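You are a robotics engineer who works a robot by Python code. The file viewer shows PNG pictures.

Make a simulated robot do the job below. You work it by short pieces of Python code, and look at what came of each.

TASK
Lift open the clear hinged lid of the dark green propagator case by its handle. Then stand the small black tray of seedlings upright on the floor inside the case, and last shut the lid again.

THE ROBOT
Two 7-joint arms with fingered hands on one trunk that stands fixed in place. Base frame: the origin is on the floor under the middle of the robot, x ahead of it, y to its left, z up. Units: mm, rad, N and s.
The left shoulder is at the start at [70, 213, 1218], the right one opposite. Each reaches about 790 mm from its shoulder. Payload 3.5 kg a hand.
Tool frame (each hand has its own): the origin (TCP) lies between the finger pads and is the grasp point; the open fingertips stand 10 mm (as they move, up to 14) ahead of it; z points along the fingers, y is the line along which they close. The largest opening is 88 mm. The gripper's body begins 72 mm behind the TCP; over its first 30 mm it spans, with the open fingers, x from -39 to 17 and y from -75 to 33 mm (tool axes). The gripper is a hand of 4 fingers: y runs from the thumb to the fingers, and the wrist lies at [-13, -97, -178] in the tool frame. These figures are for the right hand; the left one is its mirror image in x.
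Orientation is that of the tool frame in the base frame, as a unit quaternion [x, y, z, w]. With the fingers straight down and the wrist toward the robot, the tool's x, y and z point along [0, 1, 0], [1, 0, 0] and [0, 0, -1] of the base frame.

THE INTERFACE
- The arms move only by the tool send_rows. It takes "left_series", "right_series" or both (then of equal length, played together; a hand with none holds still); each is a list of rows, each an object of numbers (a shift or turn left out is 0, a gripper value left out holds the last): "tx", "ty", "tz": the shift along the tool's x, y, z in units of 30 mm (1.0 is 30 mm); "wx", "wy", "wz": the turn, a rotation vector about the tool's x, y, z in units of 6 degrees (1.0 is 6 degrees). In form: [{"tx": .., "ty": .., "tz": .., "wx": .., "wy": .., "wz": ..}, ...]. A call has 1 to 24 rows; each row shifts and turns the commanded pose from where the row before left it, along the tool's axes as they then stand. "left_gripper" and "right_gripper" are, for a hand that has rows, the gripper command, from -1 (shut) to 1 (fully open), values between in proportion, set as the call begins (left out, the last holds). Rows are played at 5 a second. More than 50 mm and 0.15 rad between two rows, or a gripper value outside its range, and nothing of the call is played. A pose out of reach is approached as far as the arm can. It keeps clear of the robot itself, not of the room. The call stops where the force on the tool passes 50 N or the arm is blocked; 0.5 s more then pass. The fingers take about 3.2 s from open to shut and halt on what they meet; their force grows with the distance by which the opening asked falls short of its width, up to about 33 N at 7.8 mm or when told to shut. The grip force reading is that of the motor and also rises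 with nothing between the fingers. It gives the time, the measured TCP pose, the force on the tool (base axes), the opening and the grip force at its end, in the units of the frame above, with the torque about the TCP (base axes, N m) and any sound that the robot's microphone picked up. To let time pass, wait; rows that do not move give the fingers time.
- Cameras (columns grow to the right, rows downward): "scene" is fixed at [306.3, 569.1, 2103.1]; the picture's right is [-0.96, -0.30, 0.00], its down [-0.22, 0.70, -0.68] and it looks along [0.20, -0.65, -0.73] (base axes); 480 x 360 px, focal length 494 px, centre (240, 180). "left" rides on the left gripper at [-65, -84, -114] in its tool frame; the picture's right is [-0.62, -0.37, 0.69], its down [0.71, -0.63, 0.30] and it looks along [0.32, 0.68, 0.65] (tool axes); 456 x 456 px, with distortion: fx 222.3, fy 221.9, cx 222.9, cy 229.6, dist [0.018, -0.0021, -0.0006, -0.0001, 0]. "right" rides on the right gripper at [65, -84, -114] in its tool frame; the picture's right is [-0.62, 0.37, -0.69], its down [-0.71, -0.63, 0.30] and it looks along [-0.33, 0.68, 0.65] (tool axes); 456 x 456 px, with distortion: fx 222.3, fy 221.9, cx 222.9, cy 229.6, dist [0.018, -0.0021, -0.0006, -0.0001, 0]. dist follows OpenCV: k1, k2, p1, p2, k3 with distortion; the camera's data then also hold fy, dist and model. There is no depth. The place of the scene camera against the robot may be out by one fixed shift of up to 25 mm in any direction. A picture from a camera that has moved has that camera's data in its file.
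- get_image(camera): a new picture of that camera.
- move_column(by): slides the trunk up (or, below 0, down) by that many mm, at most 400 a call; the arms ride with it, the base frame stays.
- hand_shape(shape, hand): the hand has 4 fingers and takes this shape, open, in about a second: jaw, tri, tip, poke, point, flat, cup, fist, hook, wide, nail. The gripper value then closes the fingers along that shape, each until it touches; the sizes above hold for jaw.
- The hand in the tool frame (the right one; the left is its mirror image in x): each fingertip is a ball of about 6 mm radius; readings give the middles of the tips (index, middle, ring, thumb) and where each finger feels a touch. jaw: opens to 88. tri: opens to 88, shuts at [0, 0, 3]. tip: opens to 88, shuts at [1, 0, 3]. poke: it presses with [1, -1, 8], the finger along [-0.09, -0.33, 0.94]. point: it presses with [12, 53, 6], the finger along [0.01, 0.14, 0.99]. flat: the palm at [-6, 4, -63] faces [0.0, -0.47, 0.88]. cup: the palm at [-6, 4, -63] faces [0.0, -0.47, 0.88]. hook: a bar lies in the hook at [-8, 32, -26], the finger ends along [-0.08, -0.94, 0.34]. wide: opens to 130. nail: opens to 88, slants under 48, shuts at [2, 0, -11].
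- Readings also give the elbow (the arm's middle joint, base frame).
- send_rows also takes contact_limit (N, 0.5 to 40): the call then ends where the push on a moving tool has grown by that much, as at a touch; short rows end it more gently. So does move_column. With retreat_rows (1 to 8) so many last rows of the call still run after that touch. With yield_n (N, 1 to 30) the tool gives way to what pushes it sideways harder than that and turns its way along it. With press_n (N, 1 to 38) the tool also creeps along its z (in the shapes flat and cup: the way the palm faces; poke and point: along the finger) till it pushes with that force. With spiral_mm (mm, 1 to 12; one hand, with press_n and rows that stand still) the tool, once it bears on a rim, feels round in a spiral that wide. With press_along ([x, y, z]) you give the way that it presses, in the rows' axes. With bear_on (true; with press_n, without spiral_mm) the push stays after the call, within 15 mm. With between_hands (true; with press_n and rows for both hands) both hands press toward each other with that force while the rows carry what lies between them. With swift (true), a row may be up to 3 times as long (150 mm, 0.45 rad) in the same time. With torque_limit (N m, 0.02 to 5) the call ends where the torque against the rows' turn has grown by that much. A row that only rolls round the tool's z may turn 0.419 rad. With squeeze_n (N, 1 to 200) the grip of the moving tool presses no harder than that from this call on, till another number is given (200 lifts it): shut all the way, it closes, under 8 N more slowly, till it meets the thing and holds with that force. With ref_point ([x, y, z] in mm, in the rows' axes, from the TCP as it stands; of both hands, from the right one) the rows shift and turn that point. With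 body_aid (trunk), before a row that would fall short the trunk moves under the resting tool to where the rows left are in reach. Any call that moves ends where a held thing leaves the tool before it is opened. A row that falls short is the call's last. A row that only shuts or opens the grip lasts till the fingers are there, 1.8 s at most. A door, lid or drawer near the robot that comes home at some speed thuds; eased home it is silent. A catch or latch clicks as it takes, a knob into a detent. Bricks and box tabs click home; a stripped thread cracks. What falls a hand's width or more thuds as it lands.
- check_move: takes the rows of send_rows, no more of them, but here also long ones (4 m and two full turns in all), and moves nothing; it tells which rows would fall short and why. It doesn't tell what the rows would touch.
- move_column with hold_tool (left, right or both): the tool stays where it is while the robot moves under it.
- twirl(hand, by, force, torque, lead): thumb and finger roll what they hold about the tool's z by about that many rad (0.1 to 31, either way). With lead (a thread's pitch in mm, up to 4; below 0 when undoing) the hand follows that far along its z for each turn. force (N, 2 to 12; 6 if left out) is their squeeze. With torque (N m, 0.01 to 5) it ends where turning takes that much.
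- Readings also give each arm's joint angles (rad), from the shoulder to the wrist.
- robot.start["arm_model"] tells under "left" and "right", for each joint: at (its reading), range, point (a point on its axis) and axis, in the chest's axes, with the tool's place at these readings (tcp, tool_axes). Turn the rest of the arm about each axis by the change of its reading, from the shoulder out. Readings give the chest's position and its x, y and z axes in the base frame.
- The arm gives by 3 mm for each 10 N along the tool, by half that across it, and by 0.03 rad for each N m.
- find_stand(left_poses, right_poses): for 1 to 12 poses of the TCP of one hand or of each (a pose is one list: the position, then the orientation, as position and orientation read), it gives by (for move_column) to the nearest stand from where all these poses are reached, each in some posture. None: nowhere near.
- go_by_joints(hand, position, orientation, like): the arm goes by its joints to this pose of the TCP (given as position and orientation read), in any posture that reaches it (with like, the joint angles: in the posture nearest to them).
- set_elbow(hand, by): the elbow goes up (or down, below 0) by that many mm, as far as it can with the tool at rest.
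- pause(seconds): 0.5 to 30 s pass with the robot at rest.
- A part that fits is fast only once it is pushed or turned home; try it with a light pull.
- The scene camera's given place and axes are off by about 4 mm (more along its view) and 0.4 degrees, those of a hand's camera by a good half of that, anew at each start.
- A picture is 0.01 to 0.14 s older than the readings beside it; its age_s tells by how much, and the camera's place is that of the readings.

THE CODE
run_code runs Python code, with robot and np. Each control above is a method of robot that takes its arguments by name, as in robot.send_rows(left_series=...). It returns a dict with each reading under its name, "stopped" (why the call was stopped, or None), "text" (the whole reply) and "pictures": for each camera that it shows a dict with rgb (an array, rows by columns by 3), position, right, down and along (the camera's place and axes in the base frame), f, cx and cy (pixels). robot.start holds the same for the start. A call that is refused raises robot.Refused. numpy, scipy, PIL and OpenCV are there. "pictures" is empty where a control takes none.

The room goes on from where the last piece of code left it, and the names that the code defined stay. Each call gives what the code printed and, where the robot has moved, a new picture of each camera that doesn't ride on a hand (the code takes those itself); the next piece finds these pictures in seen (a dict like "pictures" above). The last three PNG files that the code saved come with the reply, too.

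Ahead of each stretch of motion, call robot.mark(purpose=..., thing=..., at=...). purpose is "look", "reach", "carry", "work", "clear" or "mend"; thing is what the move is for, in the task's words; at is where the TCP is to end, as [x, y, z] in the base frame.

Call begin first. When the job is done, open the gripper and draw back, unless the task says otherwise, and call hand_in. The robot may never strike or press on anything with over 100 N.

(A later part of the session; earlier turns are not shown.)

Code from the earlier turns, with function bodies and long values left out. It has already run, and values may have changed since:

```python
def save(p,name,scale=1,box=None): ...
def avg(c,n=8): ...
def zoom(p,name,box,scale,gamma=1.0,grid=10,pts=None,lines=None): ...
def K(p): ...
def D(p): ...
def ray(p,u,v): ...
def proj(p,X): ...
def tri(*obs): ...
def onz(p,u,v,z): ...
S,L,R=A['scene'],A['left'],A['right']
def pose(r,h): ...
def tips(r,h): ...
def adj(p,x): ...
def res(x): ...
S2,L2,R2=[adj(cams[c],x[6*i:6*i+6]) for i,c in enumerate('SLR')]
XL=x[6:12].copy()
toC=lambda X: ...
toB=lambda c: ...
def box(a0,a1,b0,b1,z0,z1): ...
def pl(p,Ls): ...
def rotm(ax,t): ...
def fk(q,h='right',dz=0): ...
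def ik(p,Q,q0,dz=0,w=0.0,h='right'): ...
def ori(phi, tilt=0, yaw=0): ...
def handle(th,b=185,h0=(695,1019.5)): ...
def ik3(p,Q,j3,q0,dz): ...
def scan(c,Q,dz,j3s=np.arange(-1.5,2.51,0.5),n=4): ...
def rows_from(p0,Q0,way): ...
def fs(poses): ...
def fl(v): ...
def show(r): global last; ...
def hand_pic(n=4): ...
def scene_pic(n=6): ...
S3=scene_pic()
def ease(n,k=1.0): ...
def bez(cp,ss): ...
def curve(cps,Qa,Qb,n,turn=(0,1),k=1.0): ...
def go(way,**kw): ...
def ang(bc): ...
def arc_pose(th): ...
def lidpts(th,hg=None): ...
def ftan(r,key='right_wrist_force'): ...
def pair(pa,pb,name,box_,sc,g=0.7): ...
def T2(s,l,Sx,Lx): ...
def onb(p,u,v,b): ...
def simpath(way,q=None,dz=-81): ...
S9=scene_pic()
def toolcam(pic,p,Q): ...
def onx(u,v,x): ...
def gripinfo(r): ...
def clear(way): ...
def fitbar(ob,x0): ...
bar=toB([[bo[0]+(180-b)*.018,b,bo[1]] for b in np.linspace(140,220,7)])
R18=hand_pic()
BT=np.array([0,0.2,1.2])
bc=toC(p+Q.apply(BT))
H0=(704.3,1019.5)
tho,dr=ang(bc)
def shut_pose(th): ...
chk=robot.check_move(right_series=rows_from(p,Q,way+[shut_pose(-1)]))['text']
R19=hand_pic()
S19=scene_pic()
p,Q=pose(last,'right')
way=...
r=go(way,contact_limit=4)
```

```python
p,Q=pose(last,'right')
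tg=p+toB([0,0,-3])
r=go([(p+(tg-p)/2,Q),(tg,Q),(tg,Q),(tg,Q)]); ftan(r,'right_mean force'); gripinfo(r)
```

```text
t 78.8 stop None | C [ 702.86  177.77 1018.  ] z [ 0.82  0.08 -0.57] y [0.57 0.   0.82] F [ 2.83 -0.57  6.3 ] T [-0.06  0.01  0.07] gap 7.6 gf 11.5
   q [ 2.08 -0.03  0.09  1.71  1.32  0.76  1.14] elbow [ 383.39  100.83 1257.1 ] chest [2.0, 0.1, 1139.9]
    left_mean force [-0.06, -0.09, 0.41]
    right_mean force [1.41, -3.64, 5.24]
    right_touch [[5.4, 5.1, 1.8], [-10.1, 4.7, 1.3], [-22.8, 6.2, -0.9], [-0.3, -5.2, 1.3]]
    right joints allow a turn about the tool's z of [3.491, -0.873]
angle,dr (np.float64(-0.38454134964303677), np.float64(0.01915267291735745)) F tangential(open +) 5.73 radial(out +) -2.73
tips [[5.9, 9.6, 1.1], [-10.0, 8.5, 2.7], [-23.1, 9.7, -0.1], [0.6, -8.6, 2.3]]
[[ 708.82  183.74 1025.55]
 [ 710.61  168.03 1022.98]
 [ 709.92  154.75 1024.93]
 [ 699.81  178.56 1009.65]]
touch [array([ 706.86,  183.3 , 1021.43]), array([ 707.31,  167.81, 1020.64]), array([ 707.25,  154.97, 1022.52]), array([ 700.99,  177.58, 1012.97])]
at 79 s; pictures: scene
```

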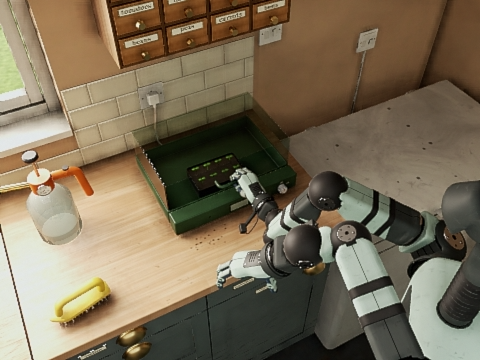

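```python
p,Q=pose(last,'right')
pend=toB([615,150,1100]); Qend=ori(45,5)
way=curve([p,p+Q.apply([0,0,-55]),pend],Q,Qend,10,turn=(.25,1),k=0.7)
chk=robot.check_move(right_series=rows_from(p,Q,way))['text']; print(chk); assert chk.startswith('every row')
robot.mark(purpose='clear',thing='handle of the clear lid',at=fl(pend))
r=robot.send_rows(right_series=[{}],right_gripper=-0.65); show(r)
r=go(way,right_gripper=0.1)
R20=hand_pic(); S20=scene_pic(10); L20=adj(avg('left',4),XL)
zoom(R20,'a.png',(0,100,356,456),3,0.6,grid=20)
pair(S3,S20,'b.png',(120,70,310,250),4.4)
zoom(L20,'c.png',(256,0,456,160),5,0.6,grid=20)
```

```text
every row is in reach
right fingertips at the last pose, as now bent (base frame): [[553.0, -331.0, 1104.0], [543.0, -343.0, 1103.0], [533.0, -352.0, 1105.0], [540.0, -326.0, 1091.0]]
t 81.8 stop None | C [ 707.46  178.26 1017.8 ] z [ 0.81  0.09 -0.57] y [ 0.58 -0.    0.82] F [-0.   -0.28 -0.3 ] T [-0.03  0.    0.03] gap 22.8 gf 0.0
   q [ 2.09 -0.03  0.09  1.7   1.31  0.75  1.12] elbow [ 383.89   97.93 1260.7 ] chest [2.7, 0.4, 1139.9]
    left_mean force [-0.14, 0.08, -0.03]
    right_mean force [-0.12, -0.41, 0.34]
    right joints allow a turn about the tool's z of [3.491, -0.873]
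t 84.3 stop None | C [ 611.86  149.69 1098.2 ] z [ 0.71  0.09 -0.7 ] y [0.7  0.   0.71] F [-0.14  0.28  0.1 ] T [-0.01 -0.01 -0.02] gap 70.3 gf 0.1
   q [ 2.6  -0.12  0.2   2.19  1.17  0.52  1.09] elbow [ 296.56   50.35 1375.9 ] chest [1.9, 0.6, 1139.7]
    right joints allow a turn about the tool's z of [3.142, -0.349]
at 84 s; pictures: scene, a.png, b.png, c.png
```

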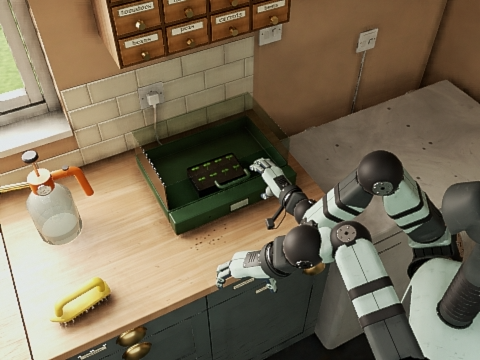

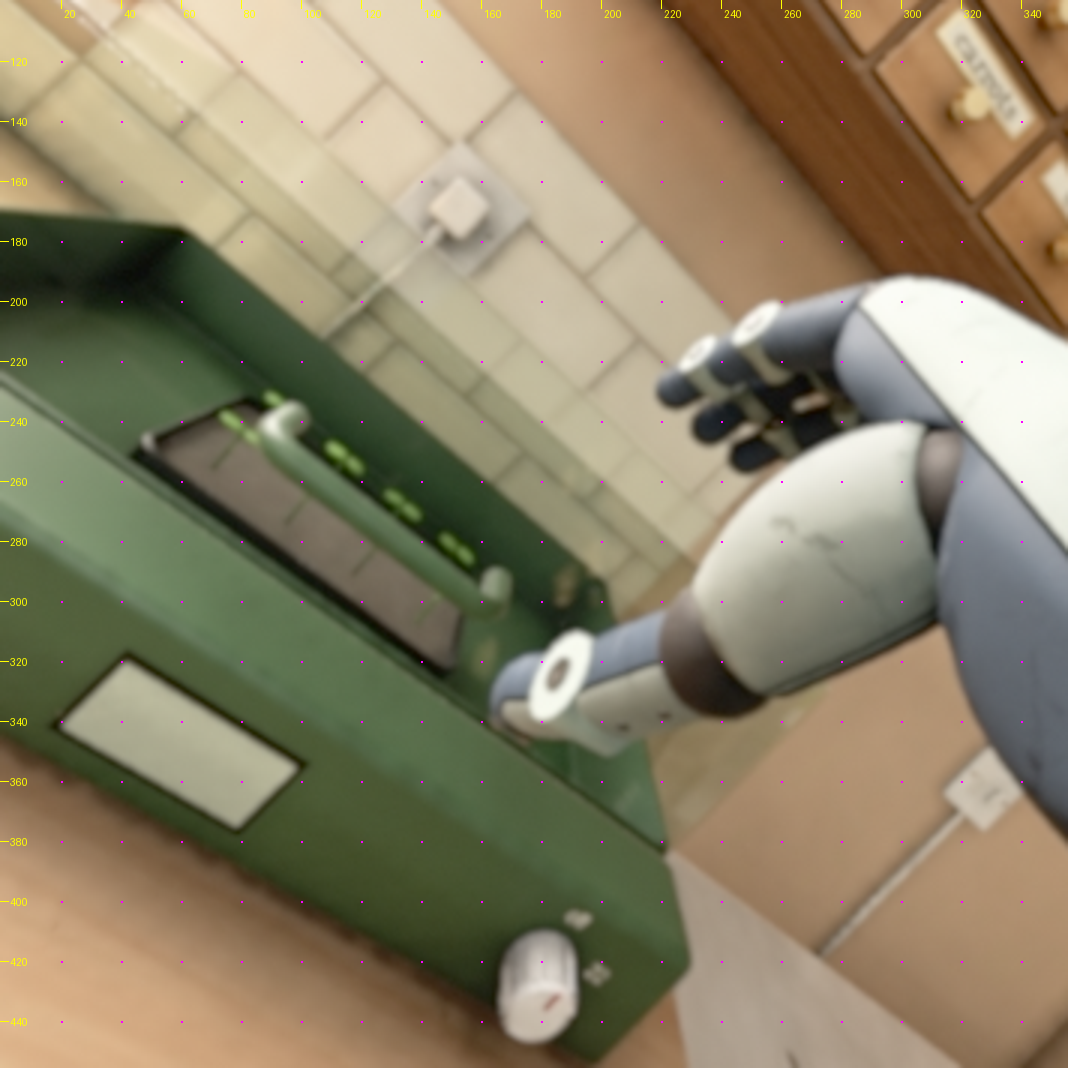

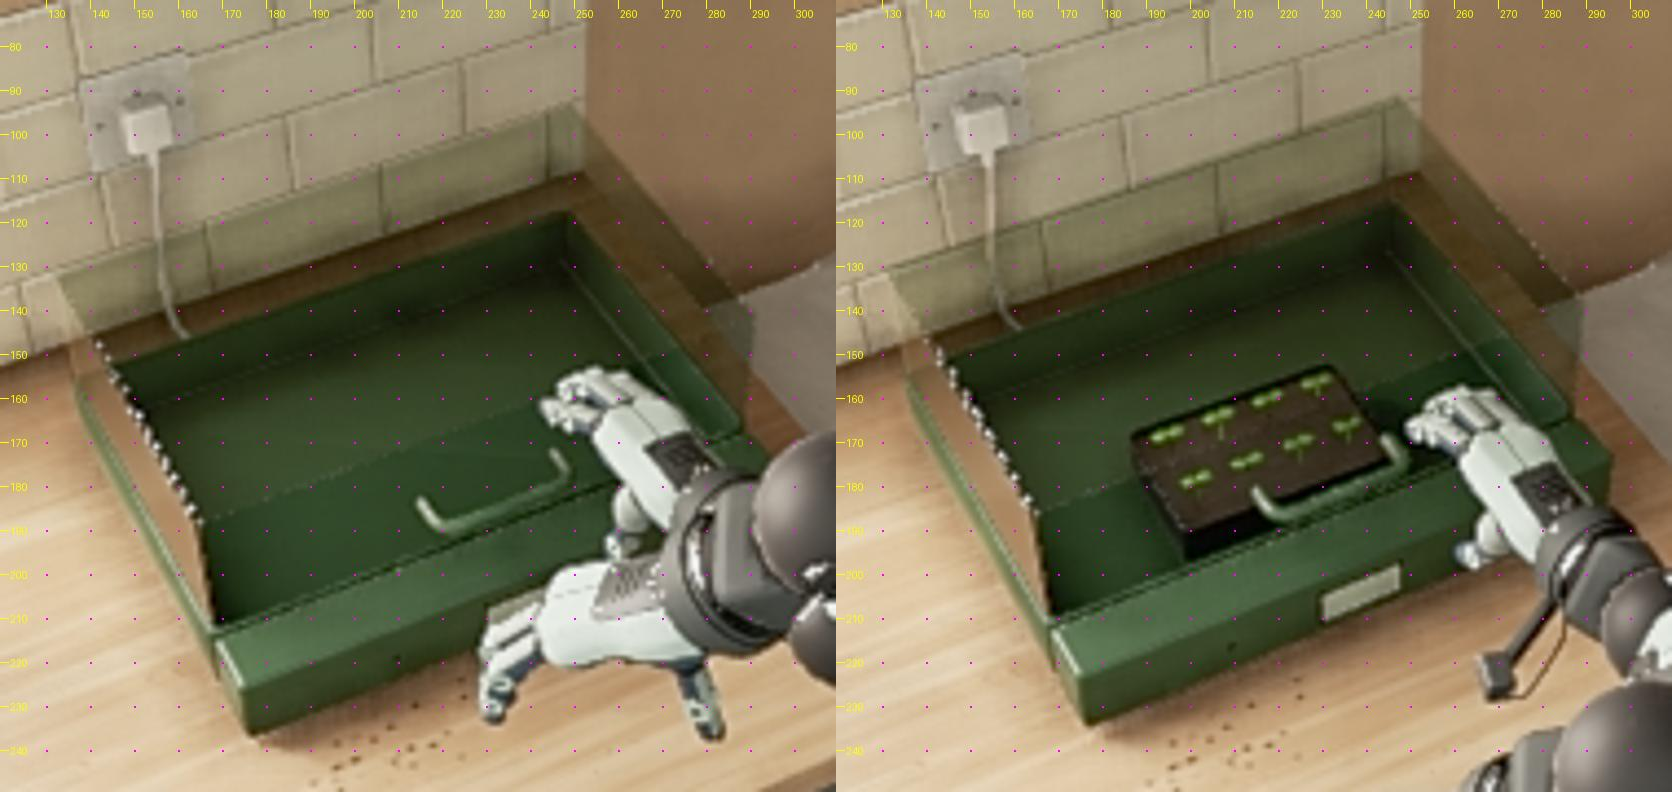

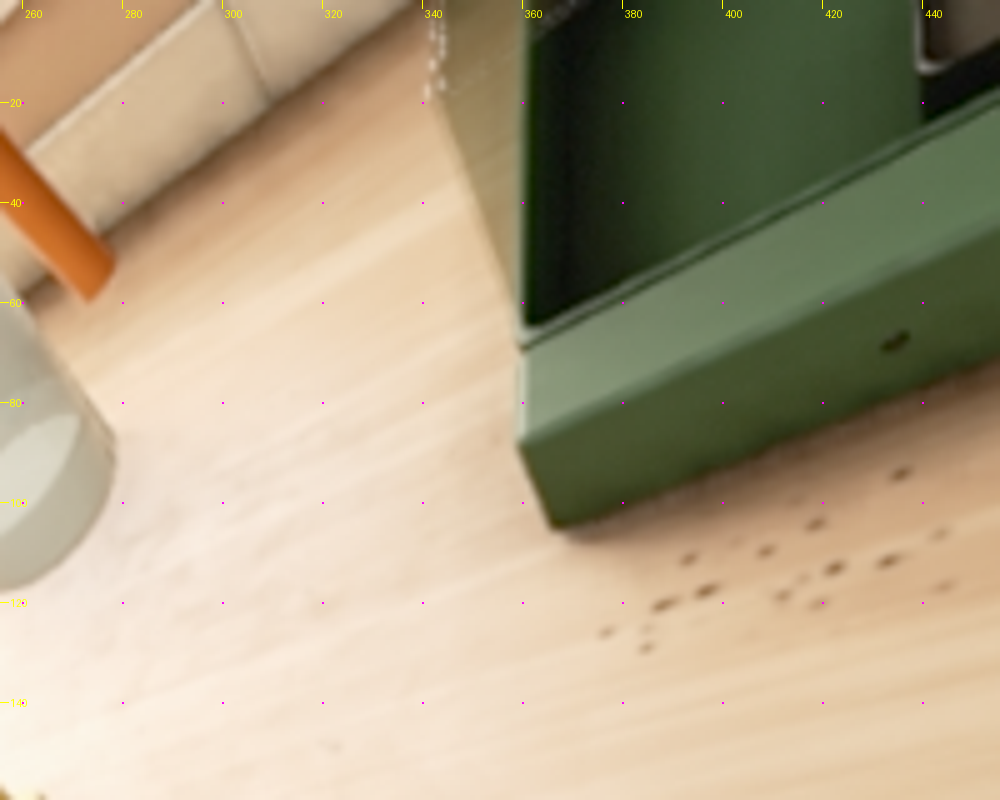

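Request:
hand_in()

```text
Handed in.
```

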